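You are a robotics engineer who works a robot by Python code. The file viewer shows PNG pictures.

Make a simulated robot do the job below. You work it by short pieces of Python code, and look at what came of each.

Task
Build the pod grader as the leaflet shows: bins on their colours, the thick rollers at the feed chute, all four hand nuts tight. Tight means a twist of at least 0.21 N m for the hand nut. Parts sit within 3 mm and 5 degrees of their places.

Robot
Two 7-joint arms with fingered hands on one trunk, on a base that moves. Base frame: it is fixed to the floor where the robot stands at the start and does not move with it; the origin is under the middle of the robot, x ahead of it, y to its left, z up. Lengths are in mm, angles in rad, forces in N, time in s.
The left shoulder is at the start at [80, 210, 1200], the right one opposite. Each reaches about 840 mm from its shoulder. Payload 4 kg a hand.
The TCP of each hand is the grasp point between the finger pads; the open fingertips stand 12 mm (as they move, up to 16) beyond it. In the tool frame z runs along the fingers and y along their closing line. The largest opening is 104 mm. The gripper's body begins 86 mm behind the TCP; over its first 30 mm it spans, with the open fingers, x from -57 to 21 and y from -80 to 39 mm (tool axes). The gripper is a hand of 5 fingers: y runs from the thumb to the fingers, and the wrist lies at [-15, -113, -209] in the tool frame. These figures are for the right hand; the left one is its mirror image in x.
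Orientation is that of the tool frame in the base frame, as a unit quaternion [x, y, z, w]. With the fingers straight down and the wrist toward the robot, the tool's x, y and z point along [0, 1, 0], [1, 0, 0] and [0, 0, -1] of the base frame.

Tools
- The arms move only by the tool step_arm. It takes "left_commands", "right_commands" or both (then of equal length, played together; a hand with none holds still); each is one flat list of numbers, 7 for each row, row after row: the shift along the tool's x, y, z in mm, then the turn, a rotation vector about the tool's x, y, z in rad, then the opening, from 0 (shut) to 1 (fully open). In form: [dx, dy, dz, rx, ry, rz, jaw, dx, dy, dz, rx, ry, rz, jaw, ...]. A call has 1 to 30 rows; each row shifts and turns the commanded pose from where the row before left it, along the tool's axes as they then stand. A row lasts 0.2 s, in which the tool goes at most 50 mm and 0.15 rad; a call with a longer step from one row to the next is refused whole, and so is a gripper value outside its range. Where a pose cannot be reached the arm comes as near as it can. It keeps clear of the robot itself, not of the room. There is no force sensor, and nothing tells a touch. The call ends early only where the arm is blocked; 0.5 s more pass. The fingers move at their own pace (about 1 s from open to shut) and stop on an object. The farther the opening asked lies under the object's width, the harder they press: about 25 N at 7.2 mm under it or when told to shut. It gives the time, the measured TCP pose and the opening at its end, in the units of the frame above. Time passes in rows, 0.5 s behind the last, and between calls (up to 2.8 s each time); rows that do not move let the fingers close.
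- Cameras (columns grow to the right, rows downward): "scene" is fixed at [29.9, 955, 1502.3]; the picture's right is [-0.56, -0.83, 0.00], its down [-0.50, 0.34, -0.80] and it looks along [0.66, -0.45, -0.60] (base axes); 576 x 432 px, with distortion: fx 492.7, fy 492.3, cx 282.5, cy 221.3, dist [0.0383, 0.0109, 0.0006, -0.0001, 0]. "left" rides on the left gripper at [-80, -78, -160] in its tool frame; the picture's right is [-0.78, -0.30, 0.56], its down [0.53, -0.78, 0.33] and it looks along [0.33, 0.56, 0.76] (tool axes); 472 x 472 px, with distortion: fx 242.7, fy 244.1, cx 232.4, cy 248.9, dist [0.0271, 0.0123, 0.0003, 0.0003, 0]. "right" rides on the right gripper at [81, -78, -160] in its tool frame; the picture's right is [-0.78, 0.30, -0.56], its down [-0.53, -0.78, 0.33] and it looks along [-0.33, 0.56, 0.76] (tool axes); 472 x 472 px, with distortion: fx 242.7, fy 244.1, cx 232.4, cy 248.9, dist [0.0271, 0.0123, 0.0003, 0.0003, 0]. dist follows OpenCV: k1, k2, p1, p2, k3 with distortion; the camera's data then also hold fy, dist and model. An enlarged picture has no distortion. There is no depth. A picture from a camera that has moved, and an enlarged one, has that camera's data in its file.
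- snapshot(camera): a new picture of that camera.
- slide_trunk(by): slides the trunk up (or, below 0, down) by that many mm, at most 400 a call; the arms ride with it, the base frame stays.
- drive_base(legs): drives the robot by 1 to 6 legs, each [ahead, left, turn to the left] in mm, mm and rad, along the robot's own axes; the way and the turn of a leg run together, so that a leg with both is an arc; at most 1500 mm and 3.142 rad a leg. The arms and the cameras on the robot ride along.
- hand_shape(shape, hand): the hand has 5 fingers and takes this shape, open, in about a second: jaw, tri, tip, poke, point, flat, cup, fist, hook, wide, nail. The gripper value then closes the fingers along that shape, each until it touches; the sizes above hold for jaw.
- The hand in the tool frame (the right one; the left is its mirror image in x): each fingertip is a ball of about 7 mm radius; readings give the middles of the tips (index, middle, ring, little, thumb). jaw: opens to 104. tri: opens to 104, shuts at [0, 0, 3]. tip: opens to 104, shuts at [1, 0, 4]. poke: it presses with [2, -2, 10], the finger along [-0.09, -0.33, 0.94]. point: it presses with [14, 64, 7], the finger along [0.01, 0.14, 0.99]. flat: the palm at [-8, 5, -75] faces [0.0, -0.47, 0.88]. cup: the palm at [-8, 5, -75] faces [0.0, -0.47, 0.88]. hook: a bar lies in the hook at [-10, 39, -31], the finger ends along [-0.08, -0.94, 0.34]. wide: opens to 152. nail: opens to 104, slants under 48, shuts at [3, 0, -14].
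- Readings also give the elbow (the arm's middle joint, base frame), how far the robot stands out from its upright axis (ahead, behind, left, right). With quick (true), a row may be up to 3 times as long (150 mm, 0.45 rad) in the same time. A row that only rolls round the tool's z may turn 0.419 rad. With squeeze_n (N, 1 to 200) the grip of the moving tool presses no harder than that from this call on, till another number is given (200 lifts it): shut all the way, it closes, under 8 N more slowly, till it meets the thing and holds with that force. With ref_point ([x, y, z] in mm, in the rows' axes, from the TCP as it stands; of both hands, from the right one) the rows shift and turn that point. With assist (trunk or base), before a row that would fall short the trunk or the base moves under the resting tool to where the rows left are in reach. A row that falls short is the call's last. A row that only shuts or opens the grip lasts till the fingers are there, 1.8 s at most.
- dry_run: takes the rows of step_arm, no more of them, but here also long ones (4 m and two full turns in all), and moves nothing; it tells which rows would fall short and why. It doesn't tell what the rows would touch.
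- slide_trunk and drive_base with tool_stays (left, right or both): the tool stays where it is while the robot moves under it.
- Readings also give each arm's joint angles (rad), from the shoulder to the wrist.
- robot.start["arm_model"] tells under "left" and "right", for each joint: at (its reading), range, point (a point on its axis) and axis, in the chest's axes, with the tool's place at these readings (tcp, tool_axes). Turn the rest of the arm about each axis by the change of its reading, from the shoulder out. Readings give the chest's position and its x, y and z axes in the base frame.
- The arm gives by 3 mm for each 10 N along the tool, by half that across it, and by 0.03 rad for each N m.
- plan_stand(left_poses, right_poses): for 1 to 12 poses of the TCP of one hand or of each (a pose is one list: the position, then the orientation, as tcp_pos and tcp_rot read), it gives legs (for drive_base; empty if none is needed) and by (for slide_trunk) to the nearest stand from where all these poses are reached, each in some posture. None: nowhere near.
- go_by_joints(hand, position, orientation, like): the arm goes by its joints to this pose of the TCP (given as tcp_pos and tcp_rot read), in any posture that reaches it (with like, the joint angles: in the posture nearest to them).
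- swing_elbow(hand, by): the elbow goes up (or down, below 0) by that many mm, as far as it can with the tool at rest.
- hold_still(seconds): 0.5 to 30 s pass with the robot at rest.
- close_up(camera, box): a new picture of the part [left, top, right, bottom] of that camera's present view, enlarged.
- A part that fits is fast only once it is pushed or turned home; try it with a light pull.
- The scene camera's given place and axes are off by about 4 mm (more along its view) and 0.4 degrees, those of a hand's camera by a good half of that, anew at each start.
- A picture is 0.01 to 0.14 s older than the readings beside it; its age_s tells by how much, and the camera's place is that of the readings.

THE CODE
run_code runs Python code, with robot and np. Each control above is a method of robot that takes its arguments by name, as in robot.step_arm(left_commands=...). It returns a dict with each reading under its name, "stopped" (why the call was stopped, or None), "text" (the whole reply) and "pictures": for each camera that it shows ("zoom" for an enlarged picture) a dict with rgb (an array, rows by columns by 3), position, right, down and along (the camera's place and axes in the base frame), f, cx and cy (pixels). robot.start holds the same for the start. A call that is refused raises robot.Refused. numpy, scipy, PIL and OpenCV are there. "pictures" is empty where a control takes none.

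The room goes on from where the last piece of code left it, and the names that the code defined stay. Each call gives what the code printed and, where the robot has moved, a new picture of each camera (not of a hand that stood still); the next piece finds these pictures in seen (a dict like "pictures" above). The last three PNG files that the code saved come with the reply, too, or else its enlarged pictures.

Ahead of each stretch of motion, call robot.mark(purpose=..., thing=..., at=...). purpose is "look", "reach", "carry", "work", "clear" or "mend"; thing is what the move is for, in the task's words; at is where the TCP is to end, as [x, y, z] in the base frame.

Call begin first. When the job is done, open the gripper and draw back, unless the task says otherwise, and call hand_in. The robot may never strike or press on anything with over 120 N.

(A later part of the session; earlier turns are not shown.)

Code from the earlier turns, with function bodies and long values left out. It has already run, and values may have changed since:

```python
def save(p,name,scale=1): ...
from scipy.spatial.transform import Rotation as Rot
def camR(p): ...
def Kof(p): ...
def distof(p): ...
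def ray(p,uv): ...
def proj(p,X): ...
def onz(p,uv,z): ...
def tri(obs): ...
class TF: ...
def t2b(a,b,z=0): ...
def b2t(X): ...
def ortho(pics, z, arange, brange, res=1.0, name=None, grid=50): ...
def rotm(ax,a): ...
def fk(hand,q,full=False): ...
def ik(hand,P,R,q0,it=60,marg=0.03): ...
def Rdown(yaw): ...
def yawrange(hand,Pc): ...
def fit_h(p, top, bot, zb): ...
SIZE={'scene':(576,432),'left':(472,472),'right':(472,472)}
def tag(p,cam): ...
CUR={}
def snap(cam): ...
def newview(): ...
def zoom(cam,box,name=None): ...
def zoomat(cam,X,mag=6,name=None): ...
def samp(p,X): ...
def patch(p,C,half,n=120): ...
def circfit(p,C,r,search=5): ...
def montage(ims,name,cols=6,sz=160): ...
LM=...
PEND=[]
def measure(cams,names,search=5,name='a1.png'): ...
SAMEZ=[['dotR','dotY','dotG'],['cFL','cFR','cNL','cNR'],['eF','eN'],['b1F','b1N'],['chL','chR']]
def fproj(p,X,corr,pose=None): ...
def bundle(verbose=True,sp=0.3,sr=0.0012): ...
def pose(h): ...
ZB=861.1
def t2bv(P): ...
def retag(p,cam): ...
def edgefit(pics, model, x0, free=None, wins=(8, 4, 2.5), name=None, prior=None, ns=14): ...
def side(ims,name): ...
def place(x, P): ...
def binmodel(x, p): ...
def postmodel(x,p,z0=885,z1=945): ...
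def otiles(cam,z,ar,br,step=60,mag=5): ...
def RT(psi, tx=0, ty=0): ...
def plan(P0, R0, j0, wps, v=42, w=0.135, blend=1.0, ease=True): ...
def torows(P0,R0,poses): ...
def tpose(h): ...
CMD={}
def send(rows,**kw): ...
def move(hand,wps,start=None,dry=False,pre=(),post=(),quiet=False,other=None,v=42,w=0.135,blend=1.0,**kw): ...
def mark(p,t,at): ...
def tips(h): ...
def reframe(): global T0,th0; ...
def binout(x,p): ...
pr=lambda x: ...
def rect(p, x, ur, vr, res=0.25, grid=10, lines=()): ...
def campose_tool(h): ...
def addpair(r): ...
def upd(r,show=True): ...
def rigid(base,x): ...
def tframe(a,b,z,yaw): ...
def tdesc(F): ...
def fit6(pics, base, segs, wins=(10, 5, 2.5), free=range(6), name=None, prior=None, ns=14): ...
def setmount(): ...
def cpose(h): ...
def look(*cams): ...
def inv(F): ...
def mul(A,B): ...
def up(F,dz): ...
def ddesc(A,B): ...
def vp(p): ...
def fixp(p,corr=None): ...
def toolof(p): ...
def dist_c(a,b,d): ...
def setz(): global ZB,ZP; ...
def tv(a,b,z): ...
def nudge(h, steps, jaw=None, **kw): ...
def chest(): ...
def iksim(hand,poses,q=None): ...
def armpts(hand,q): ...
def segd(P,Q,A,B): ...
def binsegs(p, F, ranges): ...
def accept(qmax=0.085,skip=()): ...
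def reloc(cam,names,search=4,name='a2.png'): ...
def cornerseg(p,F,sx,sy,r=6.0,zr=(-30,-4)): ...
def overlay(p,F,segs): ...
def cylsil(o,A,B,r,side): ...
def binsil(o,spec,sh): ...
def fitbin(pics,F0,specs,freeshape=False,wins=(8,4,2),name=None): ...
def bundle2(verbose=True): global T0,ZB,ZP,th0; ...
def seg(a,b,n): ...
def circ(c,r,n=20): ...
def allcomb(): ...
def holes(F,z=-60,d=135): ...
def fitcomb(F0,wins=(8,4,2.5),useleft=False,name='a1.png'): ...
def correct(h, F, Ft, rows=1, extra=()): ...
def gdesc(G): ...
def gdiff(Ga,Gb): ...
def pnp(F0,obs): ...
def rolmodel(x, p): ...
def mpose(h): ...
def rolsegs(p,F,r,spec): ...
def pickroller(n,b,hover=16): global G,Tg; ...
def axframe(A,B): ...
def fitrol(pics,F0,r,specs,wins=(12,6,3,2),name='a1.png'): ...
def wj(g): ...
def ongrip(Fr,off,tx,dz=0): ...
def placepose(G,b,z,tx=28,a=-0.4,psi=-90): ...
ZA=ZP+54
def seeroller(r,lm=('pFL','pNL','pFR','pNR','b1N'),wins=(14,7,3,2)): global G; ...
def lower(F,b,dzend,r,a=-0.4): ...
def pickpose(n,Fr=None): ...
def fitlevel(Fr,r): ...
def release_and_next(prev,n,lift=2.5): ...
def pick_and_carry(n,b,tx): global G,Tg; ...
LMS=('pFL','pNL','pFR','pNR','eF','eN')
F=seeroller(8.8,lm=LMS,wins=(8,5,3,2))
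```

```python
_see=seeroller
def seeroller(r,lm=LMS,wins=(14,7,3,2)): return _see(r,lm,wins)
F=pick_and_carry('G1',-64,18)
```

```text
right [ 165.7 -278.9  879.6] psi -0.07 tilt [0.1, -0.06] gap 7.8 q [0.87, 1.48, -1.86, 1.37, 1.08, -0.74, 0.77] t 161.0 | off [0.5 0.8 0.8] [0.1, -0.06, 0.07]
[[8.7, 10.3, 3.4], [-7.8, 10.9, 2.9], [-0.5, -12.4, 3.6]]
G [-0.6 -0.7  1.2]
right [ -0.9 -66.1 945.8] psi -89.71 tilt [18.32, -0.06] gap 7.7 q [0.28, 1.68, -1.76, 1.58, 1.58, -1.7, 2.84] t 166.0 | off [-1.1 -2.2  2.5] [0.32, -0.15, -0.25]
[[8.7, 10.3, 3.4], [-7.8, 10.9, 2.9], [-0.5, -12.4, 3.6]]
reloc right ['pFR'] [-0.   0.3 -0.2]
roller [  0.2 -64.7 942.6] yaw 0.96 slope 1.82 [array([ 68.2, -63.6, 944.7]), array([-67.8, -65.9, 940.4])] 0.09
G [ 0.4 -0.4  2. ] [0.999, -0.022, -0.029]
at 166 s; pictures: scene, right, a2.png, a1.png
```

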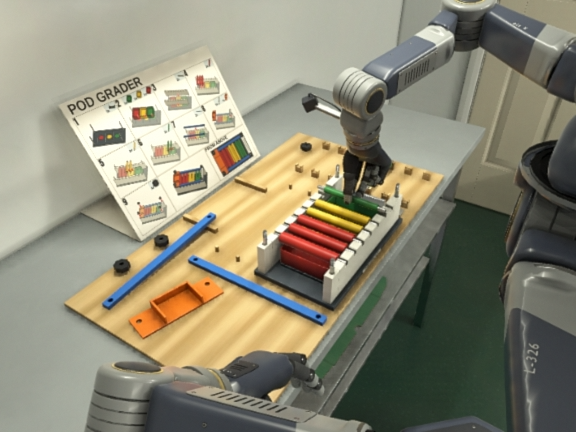

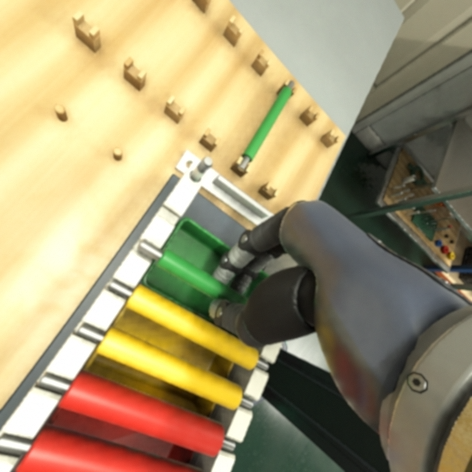

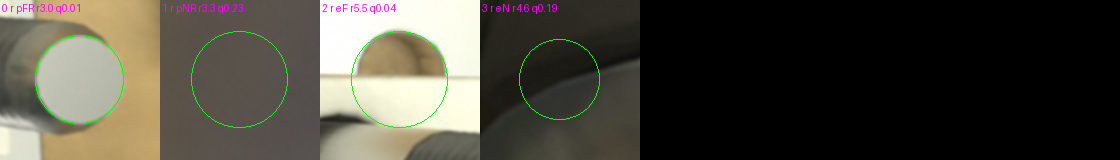

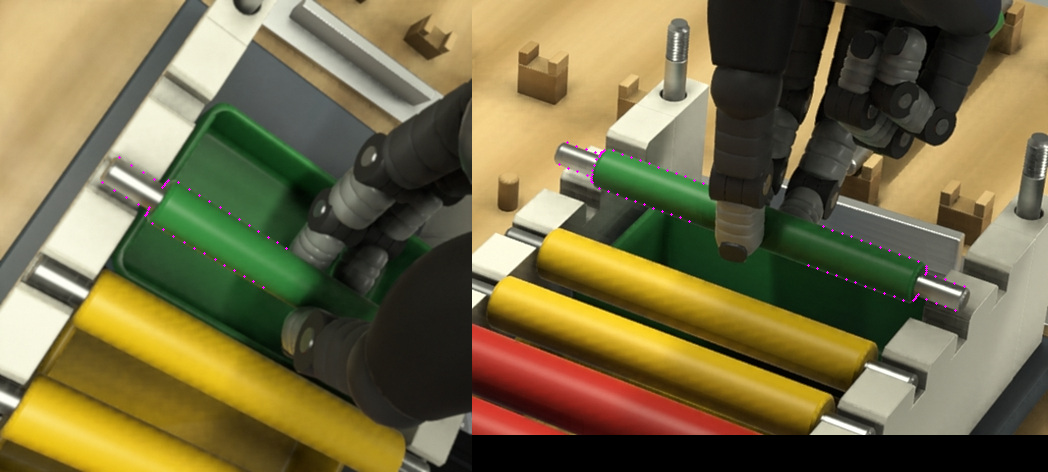

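```python
lower(F,-64,0.8,6.75,a=-0.6);look('right','scene');F=seeroller(6.75,wins=(8,5,3,2));print(ZA)
```

```text
right [ -0.7 -64.7 931.5] psi -90.83 tilt [18.18, -1.91] gap 7.6 q [0.27, 1.65, -1.77, 1.54, 1.58, -1.7, 2.83] t 167.5 | off [-0.1 -1.1  3. ]
reloc right ['pFR', 'eF'] [-0.2  0.2 -0.3]
roller [  0.3 -63.3 930.8] yaw -0.04 slope -0.72 [array([ 68.2, -63.3, 930. ]), array([-67.7, -63.2, 931.7])] 0.13
G [-0.6 -0.5  2.4] [1.0, -0.018, -0.017]
926.9884003776239
at 167 s; pictures: scene, right, a2.png, a1.png
```

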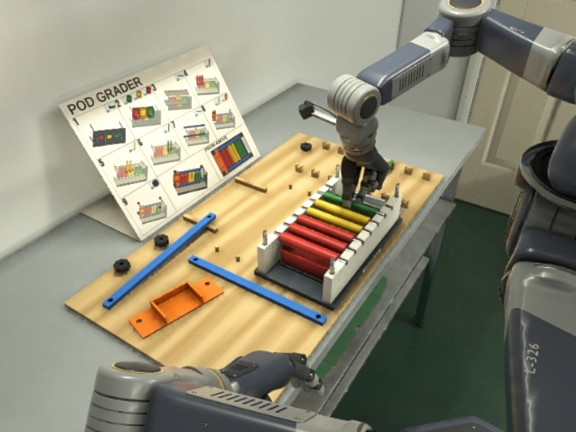

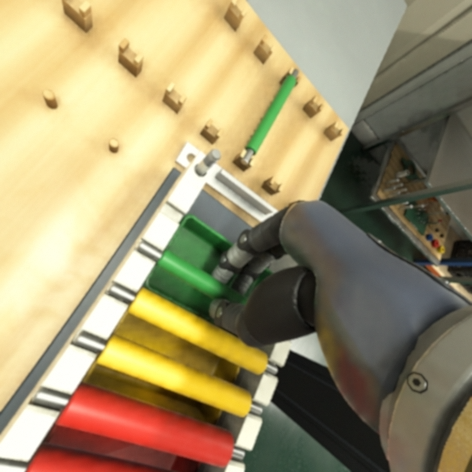

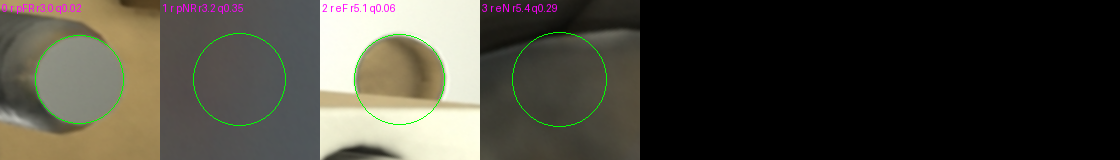

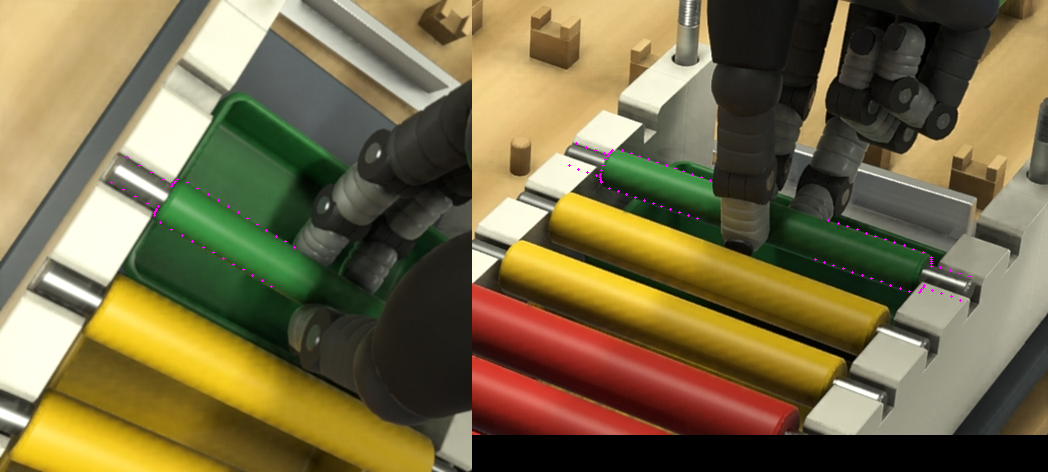

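```python
Fr=release_and_next('G1','G2',lift=-1)
```

```text
right [  24.6 -282.1  907.5] psi 0.09 tilt [-0.03, 0.16] gap 21.5 q [1.28, 1.49, -1.87, 1.95, 0.85, -0.87, 0.96] t 172.7 | off [-2.4 -2.6  2.7] [-0.03, 0.16, -0.09]
[  25.4 -280.   882.1] 0.10276918833793938
hand [  25.5 -282.1  906.9]
at 173 s; pictures: scene, right, a3.png, a2.png
```

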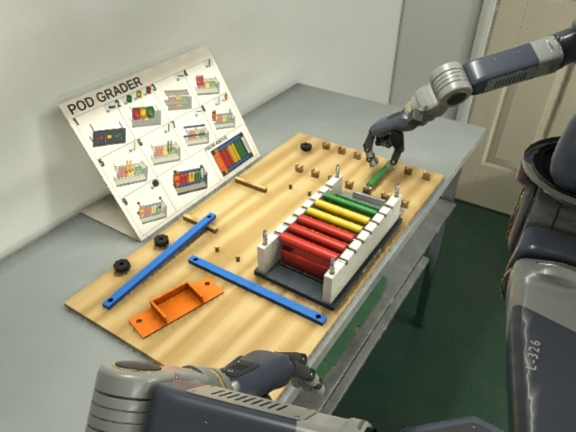

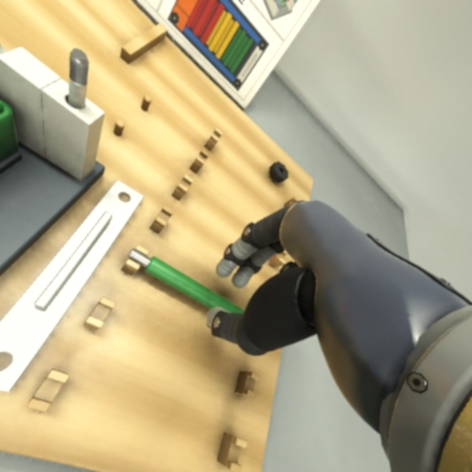

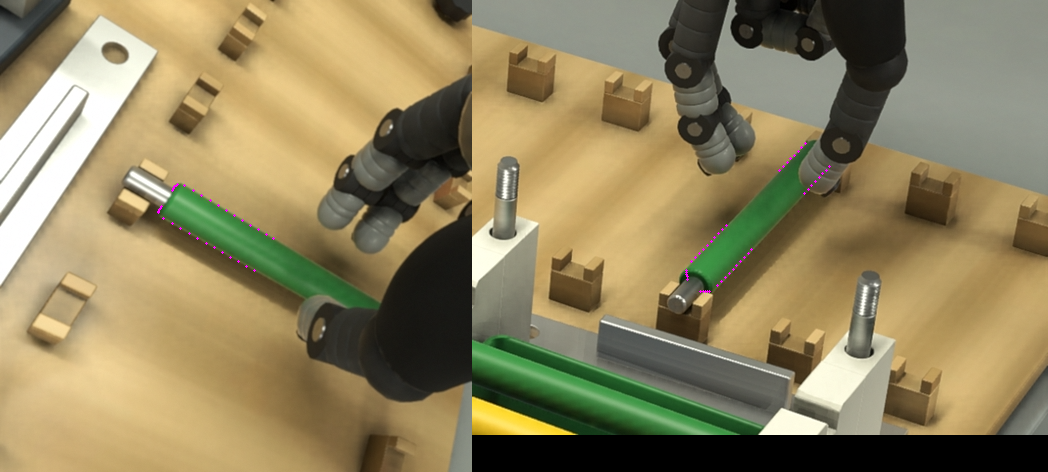

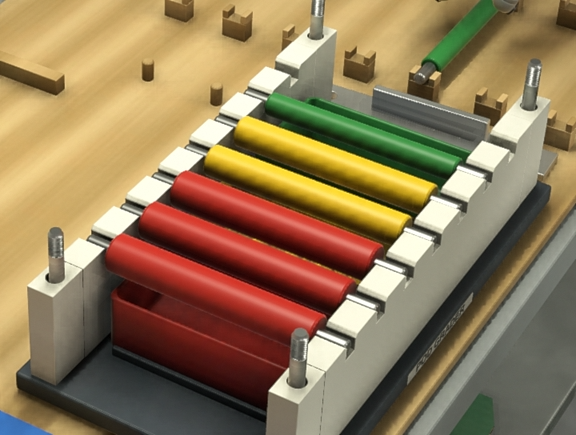

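```python
ZB0=ZB;ZB=ZB-0.8;F=pick_and_carry('G2',-96,12)
```

```text
right [  28.3 -277.   879.5] psi -0.07 tilt [-0.13, 0.22] gap 7.1 q [1.26, 1.41, -1.92, 1.91, 0.75, -0.85, 0.98] t 175.1 | off [1.1 2.7 1.4] [-0.13, 0.22, 0.07]
[[9.5, 9.7, 3.8], [-8.6, 10.5, 3.6], [0.3, -13.3, 2.7]]
G [-1.8 -1.4  1.5]
right [  0.3 -95.9 940.4] psi -89.63 tilt [11.64, -0.22] gap 6.7 q [0.26, 1.75, -1.88, 1.58, 1.62, -1.68, 2.83] t 179.6 | off [-1.1  0.  -2.8] [-0.36, -0.29, -0.31]
[[7.6, 8.8, 3.9], [-8.6, 10.5, 3.6], [0.3, -13.3, 2.7]]
reloc right ['pFR', 'eF'] [ 0.9  1.1 -0.5]
roller [  0.3 -95.7 940.9] yaw 1.77 slope 1.16 [array([ 68.3, -93.6, 942.3]), array([-67.7, -97.8, 939.5])] 0.1
G [-1.1 -0.2  0.6] [0.999, -0.028, -0.019]
at 180 s; pictures: scene, right, a2.png, a1.png
```

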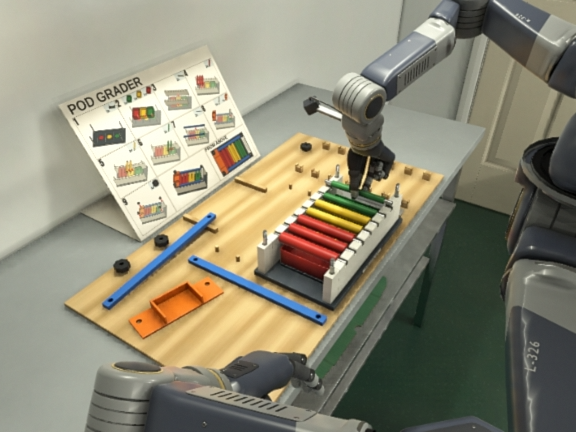

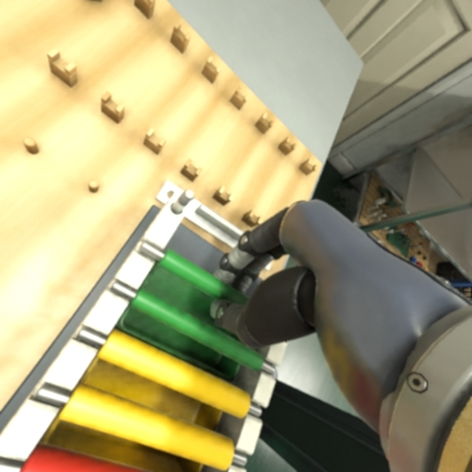

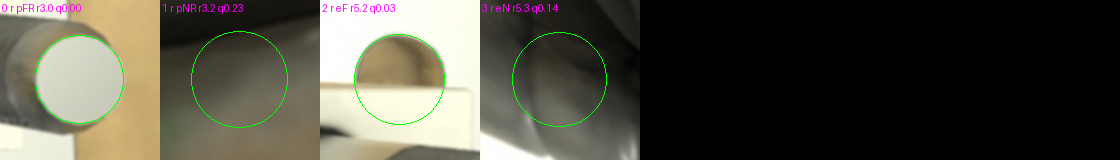

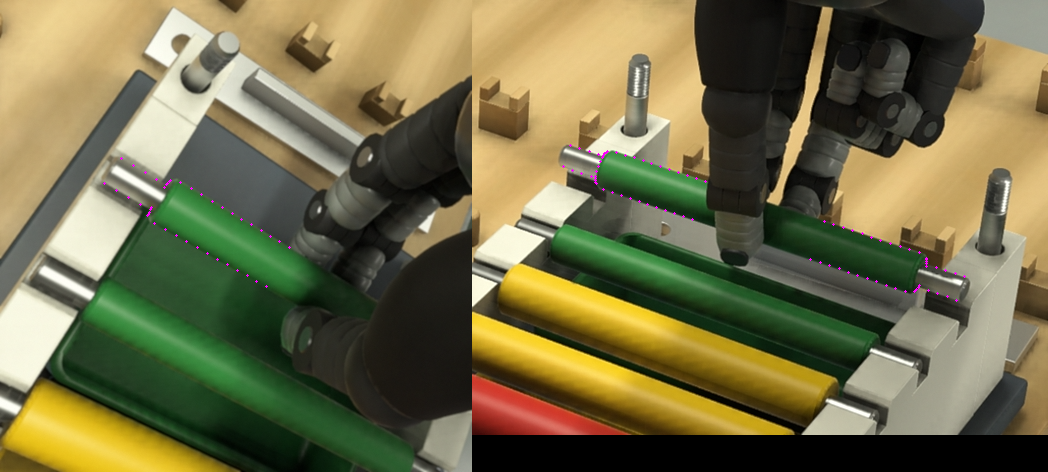

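```python
lower(F,-96,0.8,6.75,a=-0.6);look('right','scene');F=seeroller(6.75,wins=(8,5,3,2));print(ZA)
for n in('b1F','b1N','b2L','b2R','chL','chR','eF','eN'): print(n,b2t(LM[n][0]))
x1=[(b2t(LM['b1F'][0])+b2t(LM['b1N'][0]))/2];zb1=zoomat('scene',t2b(60,183,870),2.6,'a3.png')
```

```text
right [  1.1 -95.1 926.4] psi -91.53 tilt [11.74, -0.98] gap 7.1 q [0.25, 1.72, -1.9, 1.55, 1.62, -1.68, 2.85] t 180.8 | off [ 0.5  1.6 -3.7]
reloc right ['pFR', 'eF'] [-0.8  0.1 -0.2]
roller [  0.7 -96.7 927.2] yaw 0.15 slope 0.94 [array([ 68.7, -96.5, 928.3]), array([-67.3, -96.9, 926.1])] 0.14
G [-1.2  0.3  0.5] [0.999, -0.039, -0.029]
926.9884003776239
b1F [198.6 184.9 869.5]
b1N [-71.3 180.9 869.6]
b2L [250.5 346.5 870.2]
b2R [254.2  76.8 882.3]
chL [177.7 350.6 864.5]
chR [140.2 219.9 864.5]
eF [  75.2 -175.7  864.6]
eN [ -60.6 -182.3  864.6]
at 181 s; pictures: scene, right, a2.png, a1.png, a3.png
```

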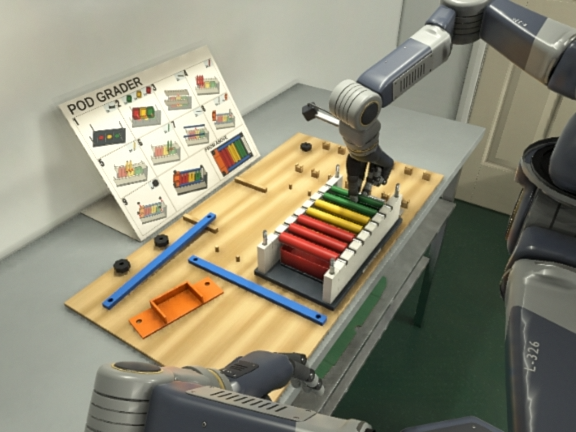

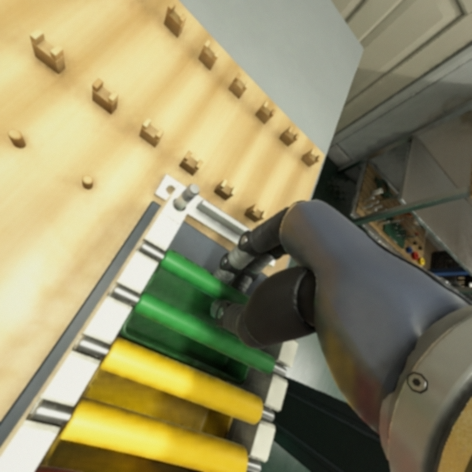

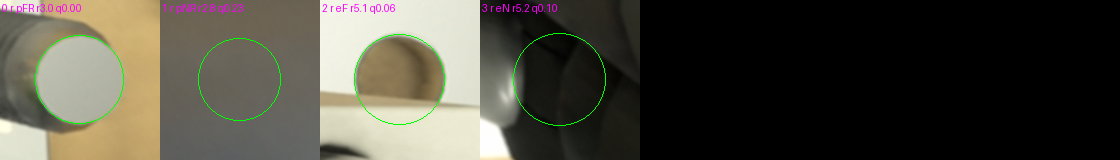

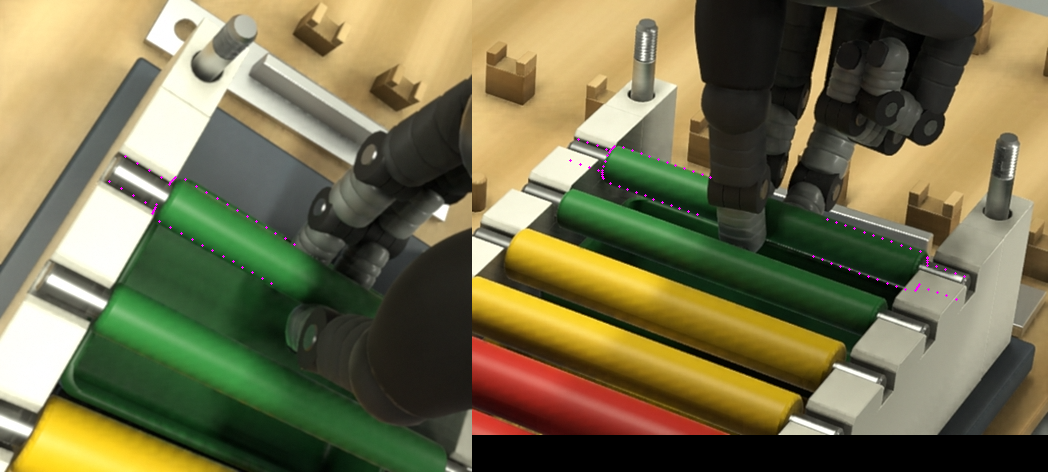

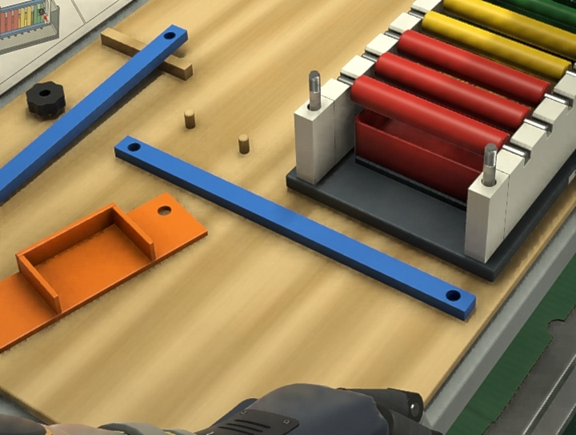

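```python
def barframe(A,B):  # top centre; local y from B to A
    y=(A-B)/np.linalg.norm(A-B);x=np.cross(y,[0,0,1]);x/=np.linalg.norm(x);return (A+B)/2,np.array([x,y,np.cross(x,y)]).T
B1=barframe(LM['b1N'][0],LM['b1F'][0]);print(tdesc(B1),ZB)
Rb=np.array([[0,1,0],[1,0,0],[0,0,-1.]])   # tool in the bar's frame: x along the bar
Rg=B1[1]@Rb@rotm([1,0,0],np.radians(-1.5));Pg=B1[0]+B1[1][:,1]*25+[0,0,0.5];print(b2t(Pg))
P,R=CMD['right'];g=wj(19.5);mark('clear','green roller',P-R[:,2]*40)
wp=[(P-R[:,2]*28,R,g,16),(P+tv(0,0,75),RT(-80,6),g),(t2b(10,20,1005),RT(0),wj(27)),(Pg+tv(-6,0,130),Rg,wj(27)),(Pg+tv(-4,0,60),Rg,wj(27),35),(Pg+tv(-3,0,28),Rg,wj(27),20)]
move('right',wp,start=(P,R),dry=True,w=.148)
send({'right':[[0]*6+[g]]});mark('reach','blue bar',Pg);move('right',wp,start=(P,R),w=.148);look()
print(tips('right')[[0,1,4]].tolist());reloc('right',['b1N','b1F','chR','pNL','pFL'],search=3);print(ddesc(cpose('right'),CMD['right']))
side([zoomat('scene',t2b(50,150,930),4.5),zoomat('left',t2b(50,150,950),3),zoomat('scene',t2b(0,-20,925),3.6)],'a1.png')
```

```text
[ 63.6 182.9 869.6] yaw 90.84 pitch 0.00 roll 0.00 859.5743406836815
[ 38.6 182.5 870.1]
right 29 rows: every row is in reach
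right fingertips at the last pose, as now bent (base frame): [[553.0, 635.0, 892.0], [568.0, 642.0, 892.0], [591.0, 635.0, 960.0], [602.0, 637.0, 965.0], [570.0, 618.0, 892.0]]
right [ 34.6 182.  894.2] psi 91.05 tilt [-1.19, 0.1] gap 24.4 q [-0.07, 1.34, -1.59, 1.0, 1.79, -0.87, -0.68] t 188.5 | off [-1.  -0.5 -3.9] [0.31, 0.1, -0.2]
[[8.4, 21.7, 3.5], [-8.2, 20.0, 3.5], [0.2, -21.2, 3.3]]
reloc right ['b1N', 'pNL', 'pFL'] [-1.  -0.3 -0.5]
(array([-0.6, -1.4, -3.7]), [-0.22, 0.14, 0.25])
at 189 s; pictures: scene, right, a2.png, a1.png
```

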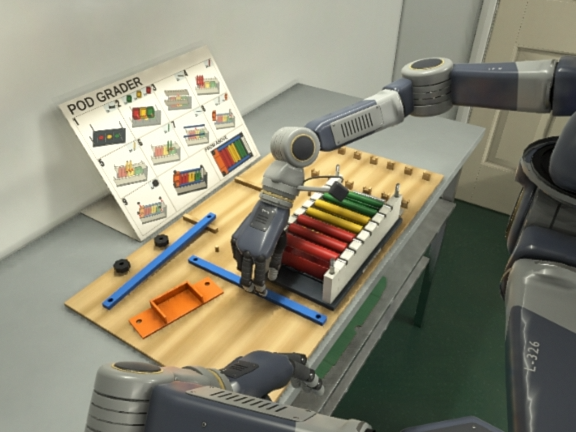

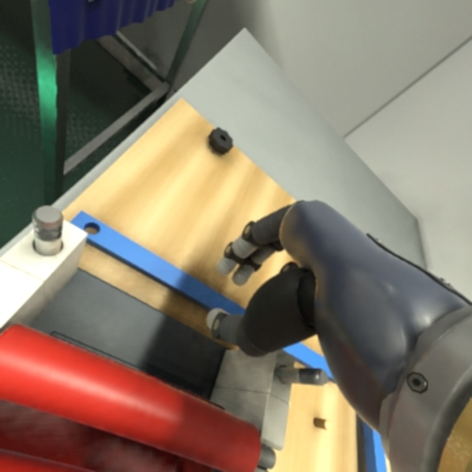

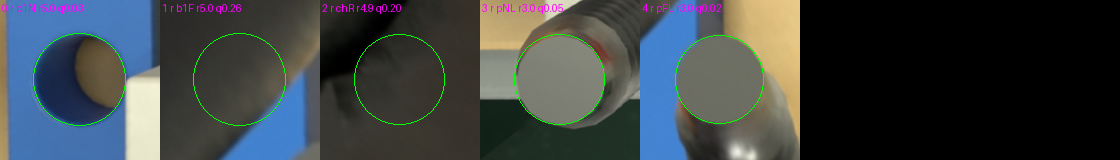

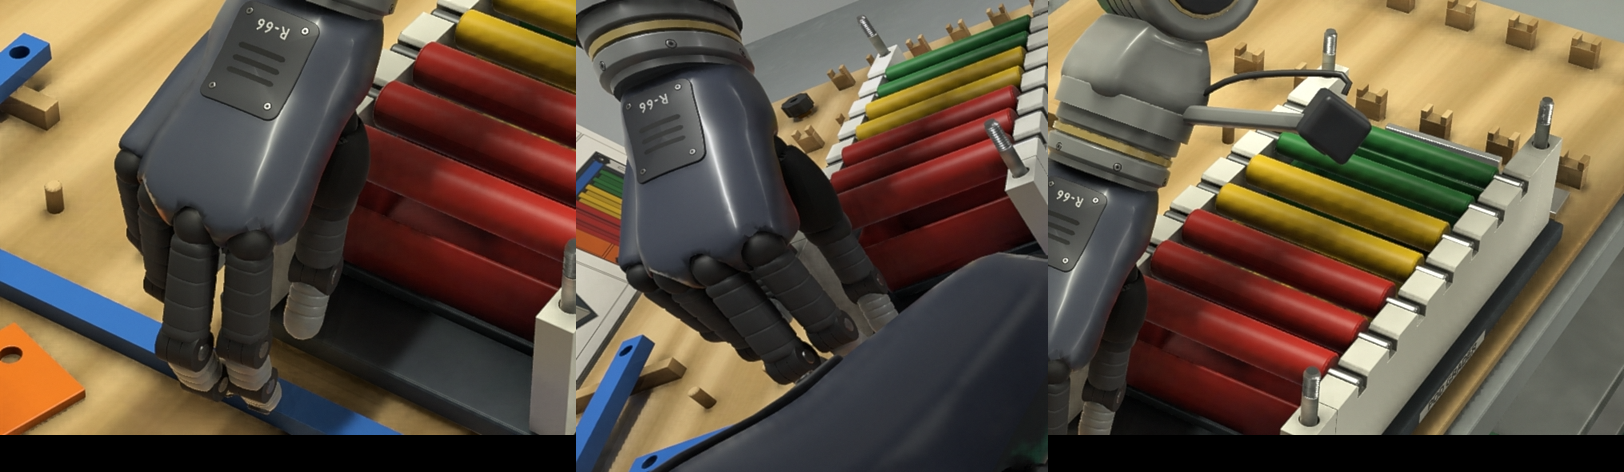

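```python
Pg=B1[0]+B1[1][:,1]*27+[0,0,0.6];Rg=B1[1]@Rb@rotm([1,0,0],np.radians(-0.5))
mark('reach','blue bar',Pg);move('right',[(Pg+[0,0,12],Rg,wj(27),12),(Pg,Rg,wj(27),8)],start=mpose('right'),blend=0);look('right');reloc('right',['b1N','pNL','pFL'],search=3);print(ddesc(cpose('right'),CMD['right']),tips('right')[[0,1,4]].tolist())
zoomat('scene',t2b(36,183,880),6,'a1.png');
```

```text
right [ 36.2 182.1 871.6] psi 91.05 tilt [-0.92, -0.07] gap 24.5 q [-0.09, 1.31, -1.61, 0.95, 1.8, -0.84, -0.72] t 189.8 | off [-0.3 -0.3  1.4] [-0.42, -0.08, -0.21]
reloc right ['b1N', 'pNL'] [-0.6  0.5  0.5]
(array([1.1, 0. , 1.3]), [0.26, -0.13, 0.09]) [[8.4, 21.7, 3.5], [-8.2, 20.0, 3.5], [0.1, -20.2, 2.6]]
at 190 s; pictures: scene, right, a2.png, a1.png
```

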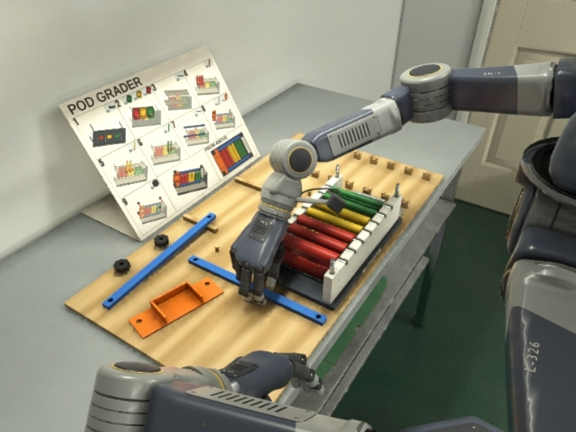

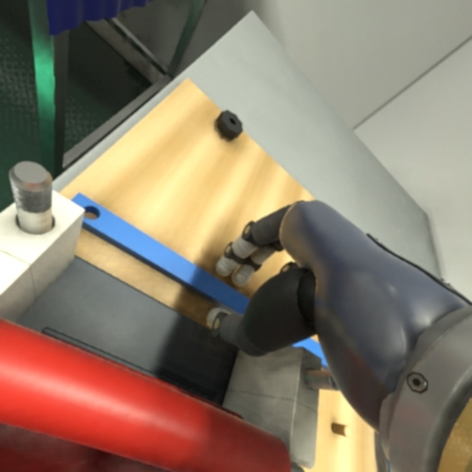

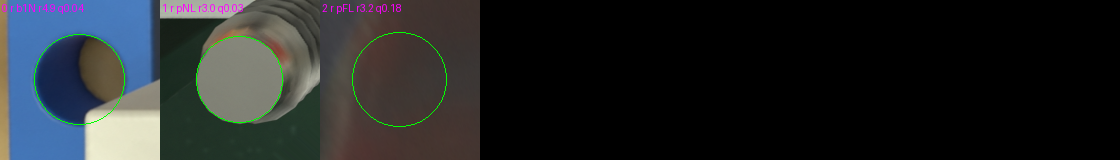

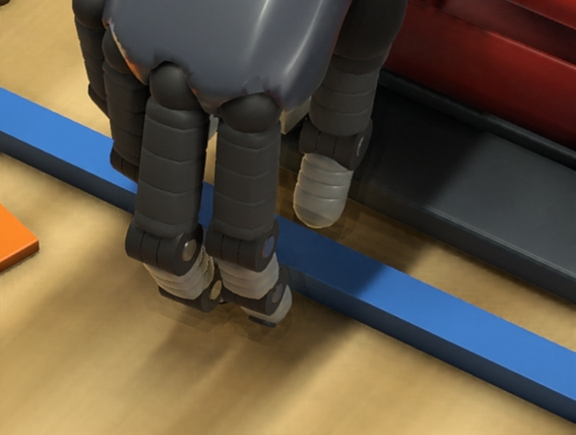

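```python
nudge('right',[(0,0,-1.6,0),(0,0,0,0,0)],squeeze_n=20);print(tips('right')[[0,1,4]].tolist());look('right','scene');reloc('right',['pNL'],search=3)
def barsegs(p,F,y0,y1,hole=0,L=145):
    o=F[1].T@(fixp(p)['position']-F[0]);s=np.sign(o[0]);n=max(4,int(abs(y1-y0)/4))
    out=seg((-8*s,y0,0),(-8*s,y1,0),n)+(seg((8*s,y0,-10),(8*s,y1,-10),n) if abs(o[0])>8 else [])+seg((8*s,y0,0),(8*s,y1,0),n)
    if hole: out+=circ((0,135*hole,0),4.9,24)
    return out
def fitbar(F0,views,wins=(10,5,3,2),name='a1.png'):
    # views: (camera, y0, y1, hole)
    ps=[];
    for cam,y0,y1,h in views:
        C=F0[0]+F0[1][:,1]*(y0+y1)/2;p=CUR[cam];uv=proj(p,[F0[0]+F0[1][:,1]*y for y in(y0,y1+np.sign(y1)*8)]);ext=np.abs(uv[1]-uv[0]).max()*1.25+25
        C=tri([(p,uv.mean(0)),(p,uv.mean(0))])[0] if False else ray(p,uv.mean(0))[0]+ray(p,uv.mean(0))[1]*200
        ps.append(zoomat(cam,C,float(np.clip(SIZE[cam][1]/ext,1.5,6))))
    F=F0
    for w in(wins[:2],wins[2:]):
        F,q=fit6(ps,F,[barsegs(p,F,*v[1:]) for p,v in zip(ps,views)],wins=w,ns=1,name=name)
    print('bar',tdesc(F),holes(F,-10),round(q,2));return F
F=fitbar(B1,[('right',55,140,1),('scene',70,142,1),('scene',-80,-142,-1)])
```

```text
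right [ 37.8 182.6 871.7] psi 90.94 tilt [-0.58, -0.0] gap 11.1 q [-0.1, 1.31, -1.61, 0.95, 1.8, -0.85, -0.72] t 191.1 | off [1.3 0.2 3.1]
[[9.2, 10.3, 4.4], [-8.9, 10.3, 3.5], [0.4, -14.9, 2.6]]
reloc right ['pNL'] [-0.4 -0.2  0.2]
bar [ 62.8 183.4 872.1] yaw 91.32 pitch -0.54 roll 0.46 [array([-72.2, 180.4, 863.2]), array([197.7, 186.7, 861. ])] 0.09
at 191 s; pictures: scene, right, a2.png, a1.png
```

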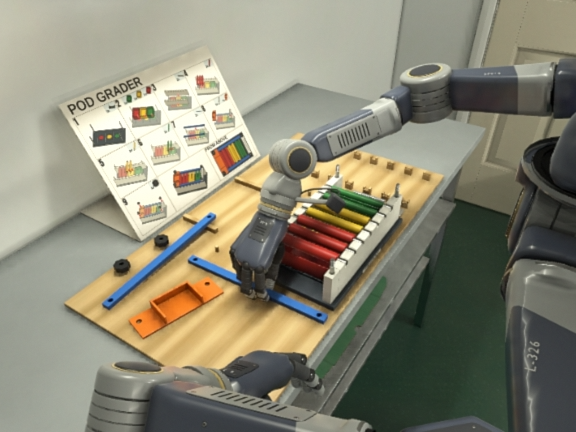

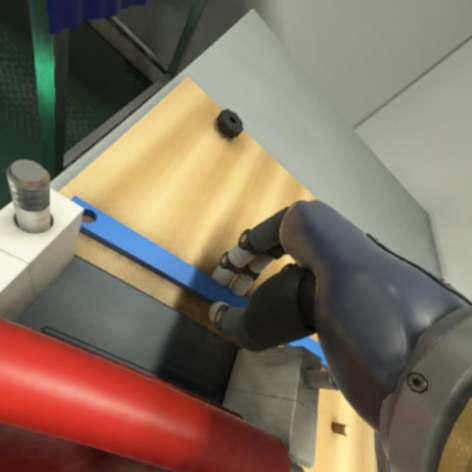

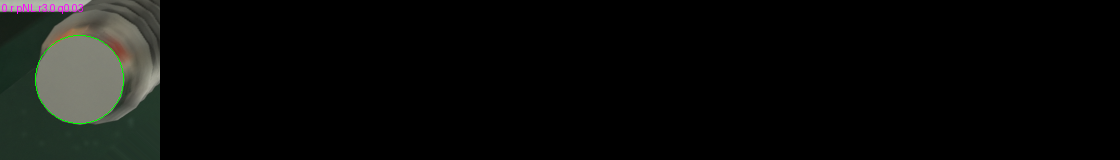

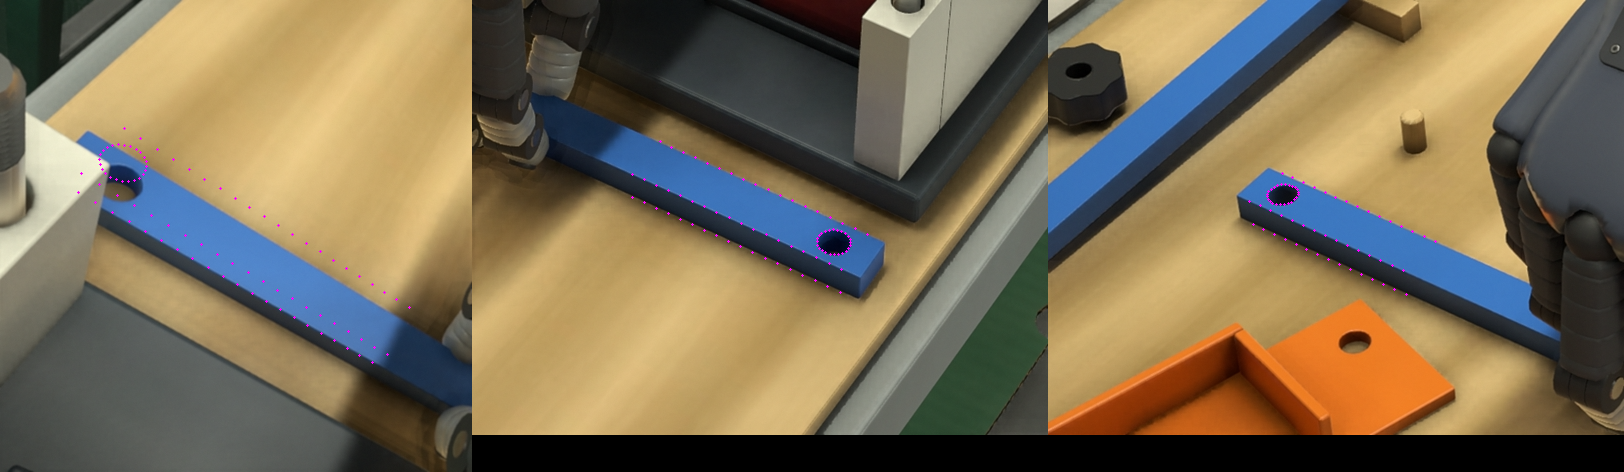

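```python
LM['_A']=(LM['b1N'][0].copy(),4.8);LM['_B']=(LM['b1F'][0].copy(),4.8)
measure(['scene'],['_A','_B'],search=8,name='a2.png');A_,B_=[o['c'] for o in PEND];PEND.clear();print(b2t(A_),b2t(B_))
F=fitbar(barframe(A_,B_),[('right',55,125,1),('scene',70,142,1),('scene',-80,-142,-1)],name=None)
S=cpose('right');G=mul(inv(S),F);print(G[0],Rot.from_matrix(G[1]@Rb).as_rotvec(degrees=True));G1=G
mark('carry','blue bar',t2b(68,27,945));P,R=CMD['right'];move('right',[(P+tv(0,3,12),R,0,8),(P+tv(-2,8,30),R,0,12)],start=(P,R));look('right','scene');reloc('right',['pNL','pFL'],search=3);print(tips('right')[[0,1,4]].tolist())
Fb=mul(cpose('right'),G);F=fitbar(Fb,[('right',55,125,1),('scene',70,142,1),('scene',-80,-142,-1)],wins=(25,12,5,2));G=mul(inv(cpose('right')),F);print(gdiff(G1,G))
```

```text
[-70.5 177.1 869.1] [199.3 185.1 869.1]
bar [ 64.3 181.2 869.3] yaw 91.67 pitch -0.19 roll 0.04 [array([-70.6, 177.3, 859.4]), array([199.3, 185.2, 859.2])] 0.08
[-25.8  -1.3   2.8] [ 0.4  0.2 -0.6]
right [ 33.2 190.2 900.2] psi 90.94 tilt [-0.94, 0.04] gap 9.4 q [-0.1, 1.36, -1.58, 0.99, 1.79, -0.88, -0.66] t 192.6 | off [-1.2 -0.2  1.6] [-0.44, 0.04, -0.09]
reloc right ['pNL', 'pFL'] [-0.2  0.6 -0.8]
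[[9.2, 10.3, 4.4], [-9.4, 10.5, 2.7], [0.4, -14.9, 2.6]]
bar [ 60.5 189.1 897.9] yaw 92.26 pitch -0.43 roll 0.81 [array([-74.5, 183.8, 889.9]), array([195.3, 194.5, 886. ])] 0.11
([-0.51, 0.17, -0.36], [-0.15, 0.78, -0.55])
at 193 s; pictures: scene, right, a2.png, a1.png
```

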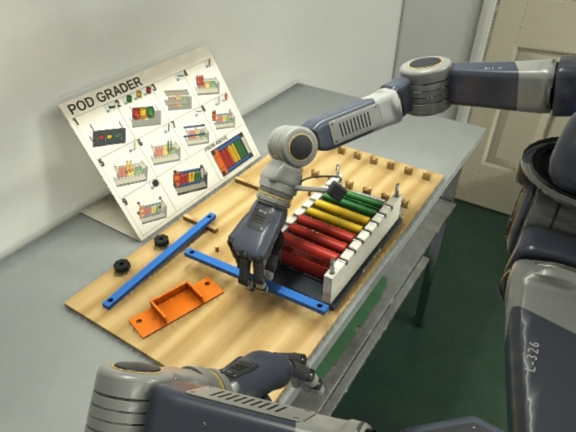

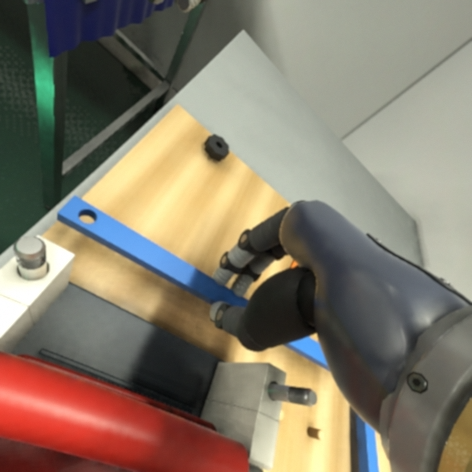

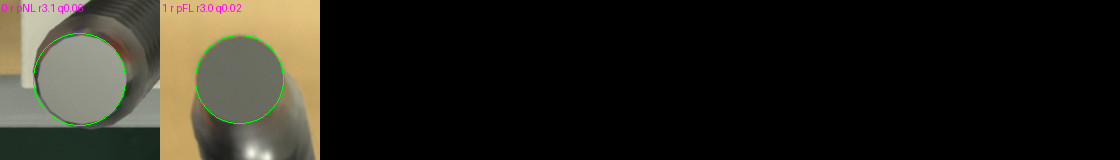

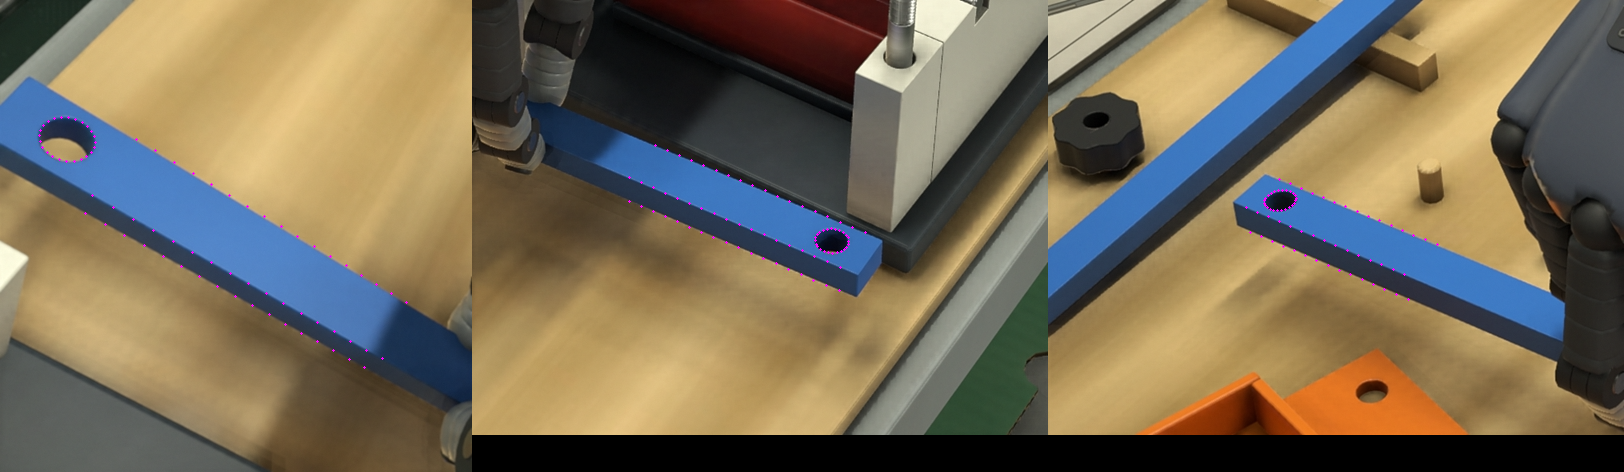

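```python
ZT=LM['pFL'][0][2];S=cpose('right');Tg=mul(tframe(68,0,ZT+10,0),inv(G));G1=G
wp=[(S[0]+[0,0,50],S[1],0,30),(S[0]+tv(0,-5,105),S[1],0,30),(up(Tg,30)[0],Tg[1],0,30),(up(Tg,7)[0],Tg[1],0,12)]
move('right',wp,start=S,w=.12);look('right','scene');reloc('right',['pFL','pNL','b2R','chR','b2L'],search=3);print(tips('right')[[0,1,4]].tolist())
VB=[('right',55,140,1),('scene',70,142,1),('scene',-80,-142,-1)]
Fb=mul(cpose('right'),G);F=fitbar(Fb,VB,wins=(25,12,5,2));G=mul(inv(cpose('right')),F);print(gdiff(G1,G),ZT)
```

```text
right [ 68.7  28.  981.7] psi -1.55 tilt [-0.11, -1.17] gap 9.7 q [0.12, 1.84, -1.88, 1.59, 1.16, -1.24, 1.62] t 196.9 | off [-0.9  1.6  0.1] [0.16, -0.22, 0.35]
reloc right ['chR'] [-0.1  0.2  0.1]
[[9.5, 9.3, 3.0], [-9.4, 10.5, 2.7], [0.4, -14.9, 2.6]]
bar [ 68.3   1.9 979.7] yaw 0.90 pitch 0.80 roll 1.47 [array([ 66.1, 137.1, 973.1]), array([  70.2, -132.8,  966.2])] 0.12
([0.03, 0.03, 0.08], [0.57, 1.66, -1.18]) 962.5427431184492
at 197 s; pictures: scene, right, a2.png, a1.png
```

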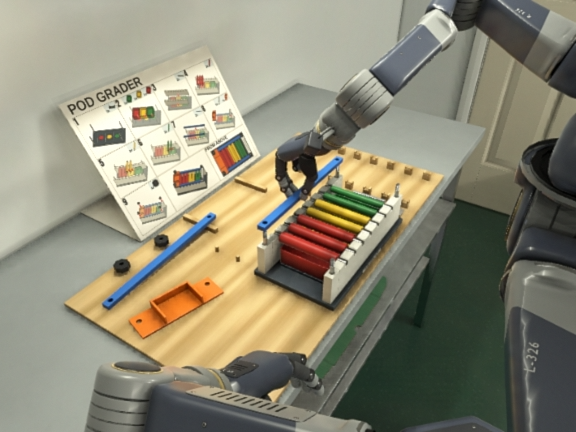

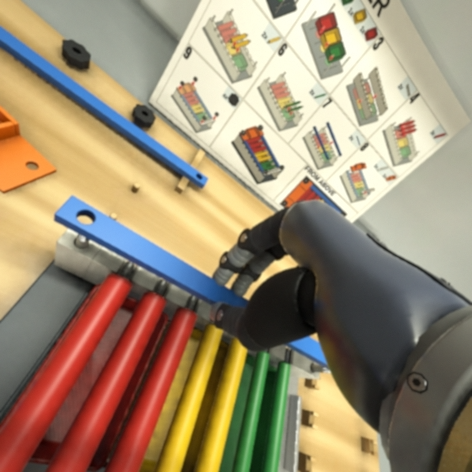

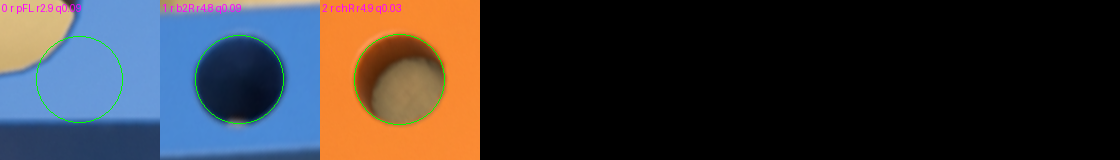

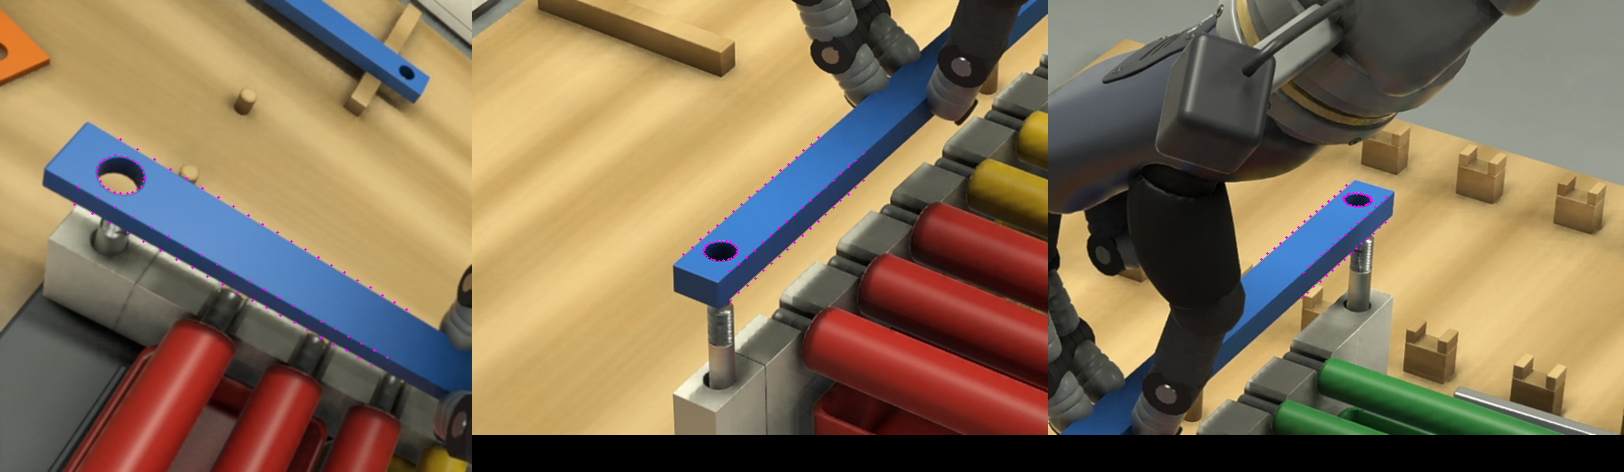

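```python
for n,PP in dict(gNL=(135,135),gFL=(187,135),gNR=(135,-135),gFR=(187,-135)).items(): LM[n]=(t2b(*PP,ZB+12),3.0)
zp=zoomat('scene',LM['gFL'][0],6);zq_=zoomat('right',LM['gFL'][0],6);side([zp,zq_],'a1.png')
measure(['scene','right'],['gNL','gFL'],search=4,name='a2.png');print([(o['p']['cam'],o['nm'],b2t(o['c']),round(o['r'],2),round(o['q'],2)) for o in PEND])
```

```text
[('scene', 'gNL', array([135.8, 133.9, 871.1]), np.float64(3.65), np.float64(0.06)), ('scene', 'gFL', array([187.9, 134.2, 871.1]), np.float64(3.58), np.float64(0.08)), ('right', 'gNL', array([134.7, 135.4, 871.1]), np.float64(3.63), np.float64(0.1)), ('right', 'gFL', array([187.3, 135.2, 871.1]), np.float64(3.65), np.float64(0.06))]
at 197 s; pictures: a1.png, a2.png
```

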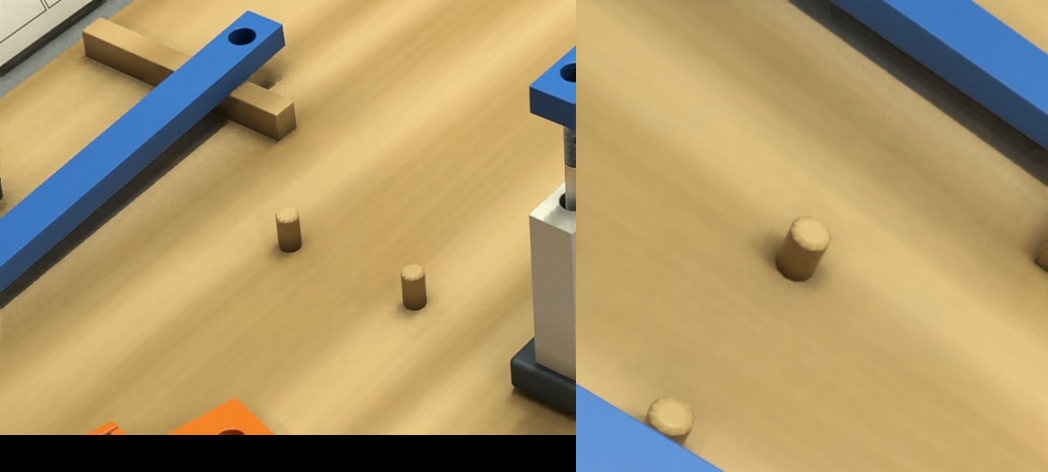

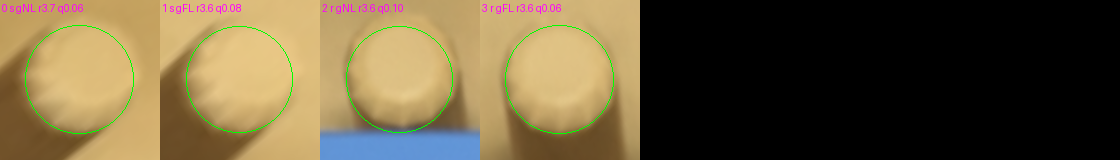

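```python
for n in('gNL','gFL','gNR','gFR'): LM[n]=(LM[n][0]+[0,0,1],3.62)
for o in PEND:o['sig']=0.3
accept(0.105);SAMEZ.append(['gNL','gFL']);bundle2(0);print([b2t(LM[n][0]) for n in('gNL','gFL')])
ZT=LM['pFL'][0][2];G1=G;correct('right',F,tframe(68,0,ZT+12.5,0),rows=2);look('right','scene');reloc('right',['b2R','chR','gNL','gFL'],search=3)
Fb=mul(cpose('right'),G);F=fitbar(Fb,VB,wins=(14,8,4,2));G=mul(inv(cpose('right')),F);print(gdiff(G1,G),ZT)
```

```text
[array([134.5, 135.3, 872.4]), array([186.7, 135.2, 872.4])]
right [ 68.5  26.5 976.3] psi -2.30 tilt [-0.97, -2.4] gap 9.7 q [0.1, 1.83, -1.9, 1.59, 1.14, -1.26, 1.65] t 197.8 | off [-1.2  2.  -0. ]
reloc right ['b2R', 'chR', 'gFL'] [-0.5 -0.   0.4]
bar [ 67.7  -0.5 974.7] yaw 0.09 pitch 0.12 roll -0.03 [array([ 67.5, 134.5, 964.7]), array([  67.9, -135.5,  964.8])] 0.13
([0.13, 0.26, 0.49], [0.14, -0.09, 0.01]) 962.5351391798657
at 198 s; pictures: scene, right, a2.png, a1.png
```

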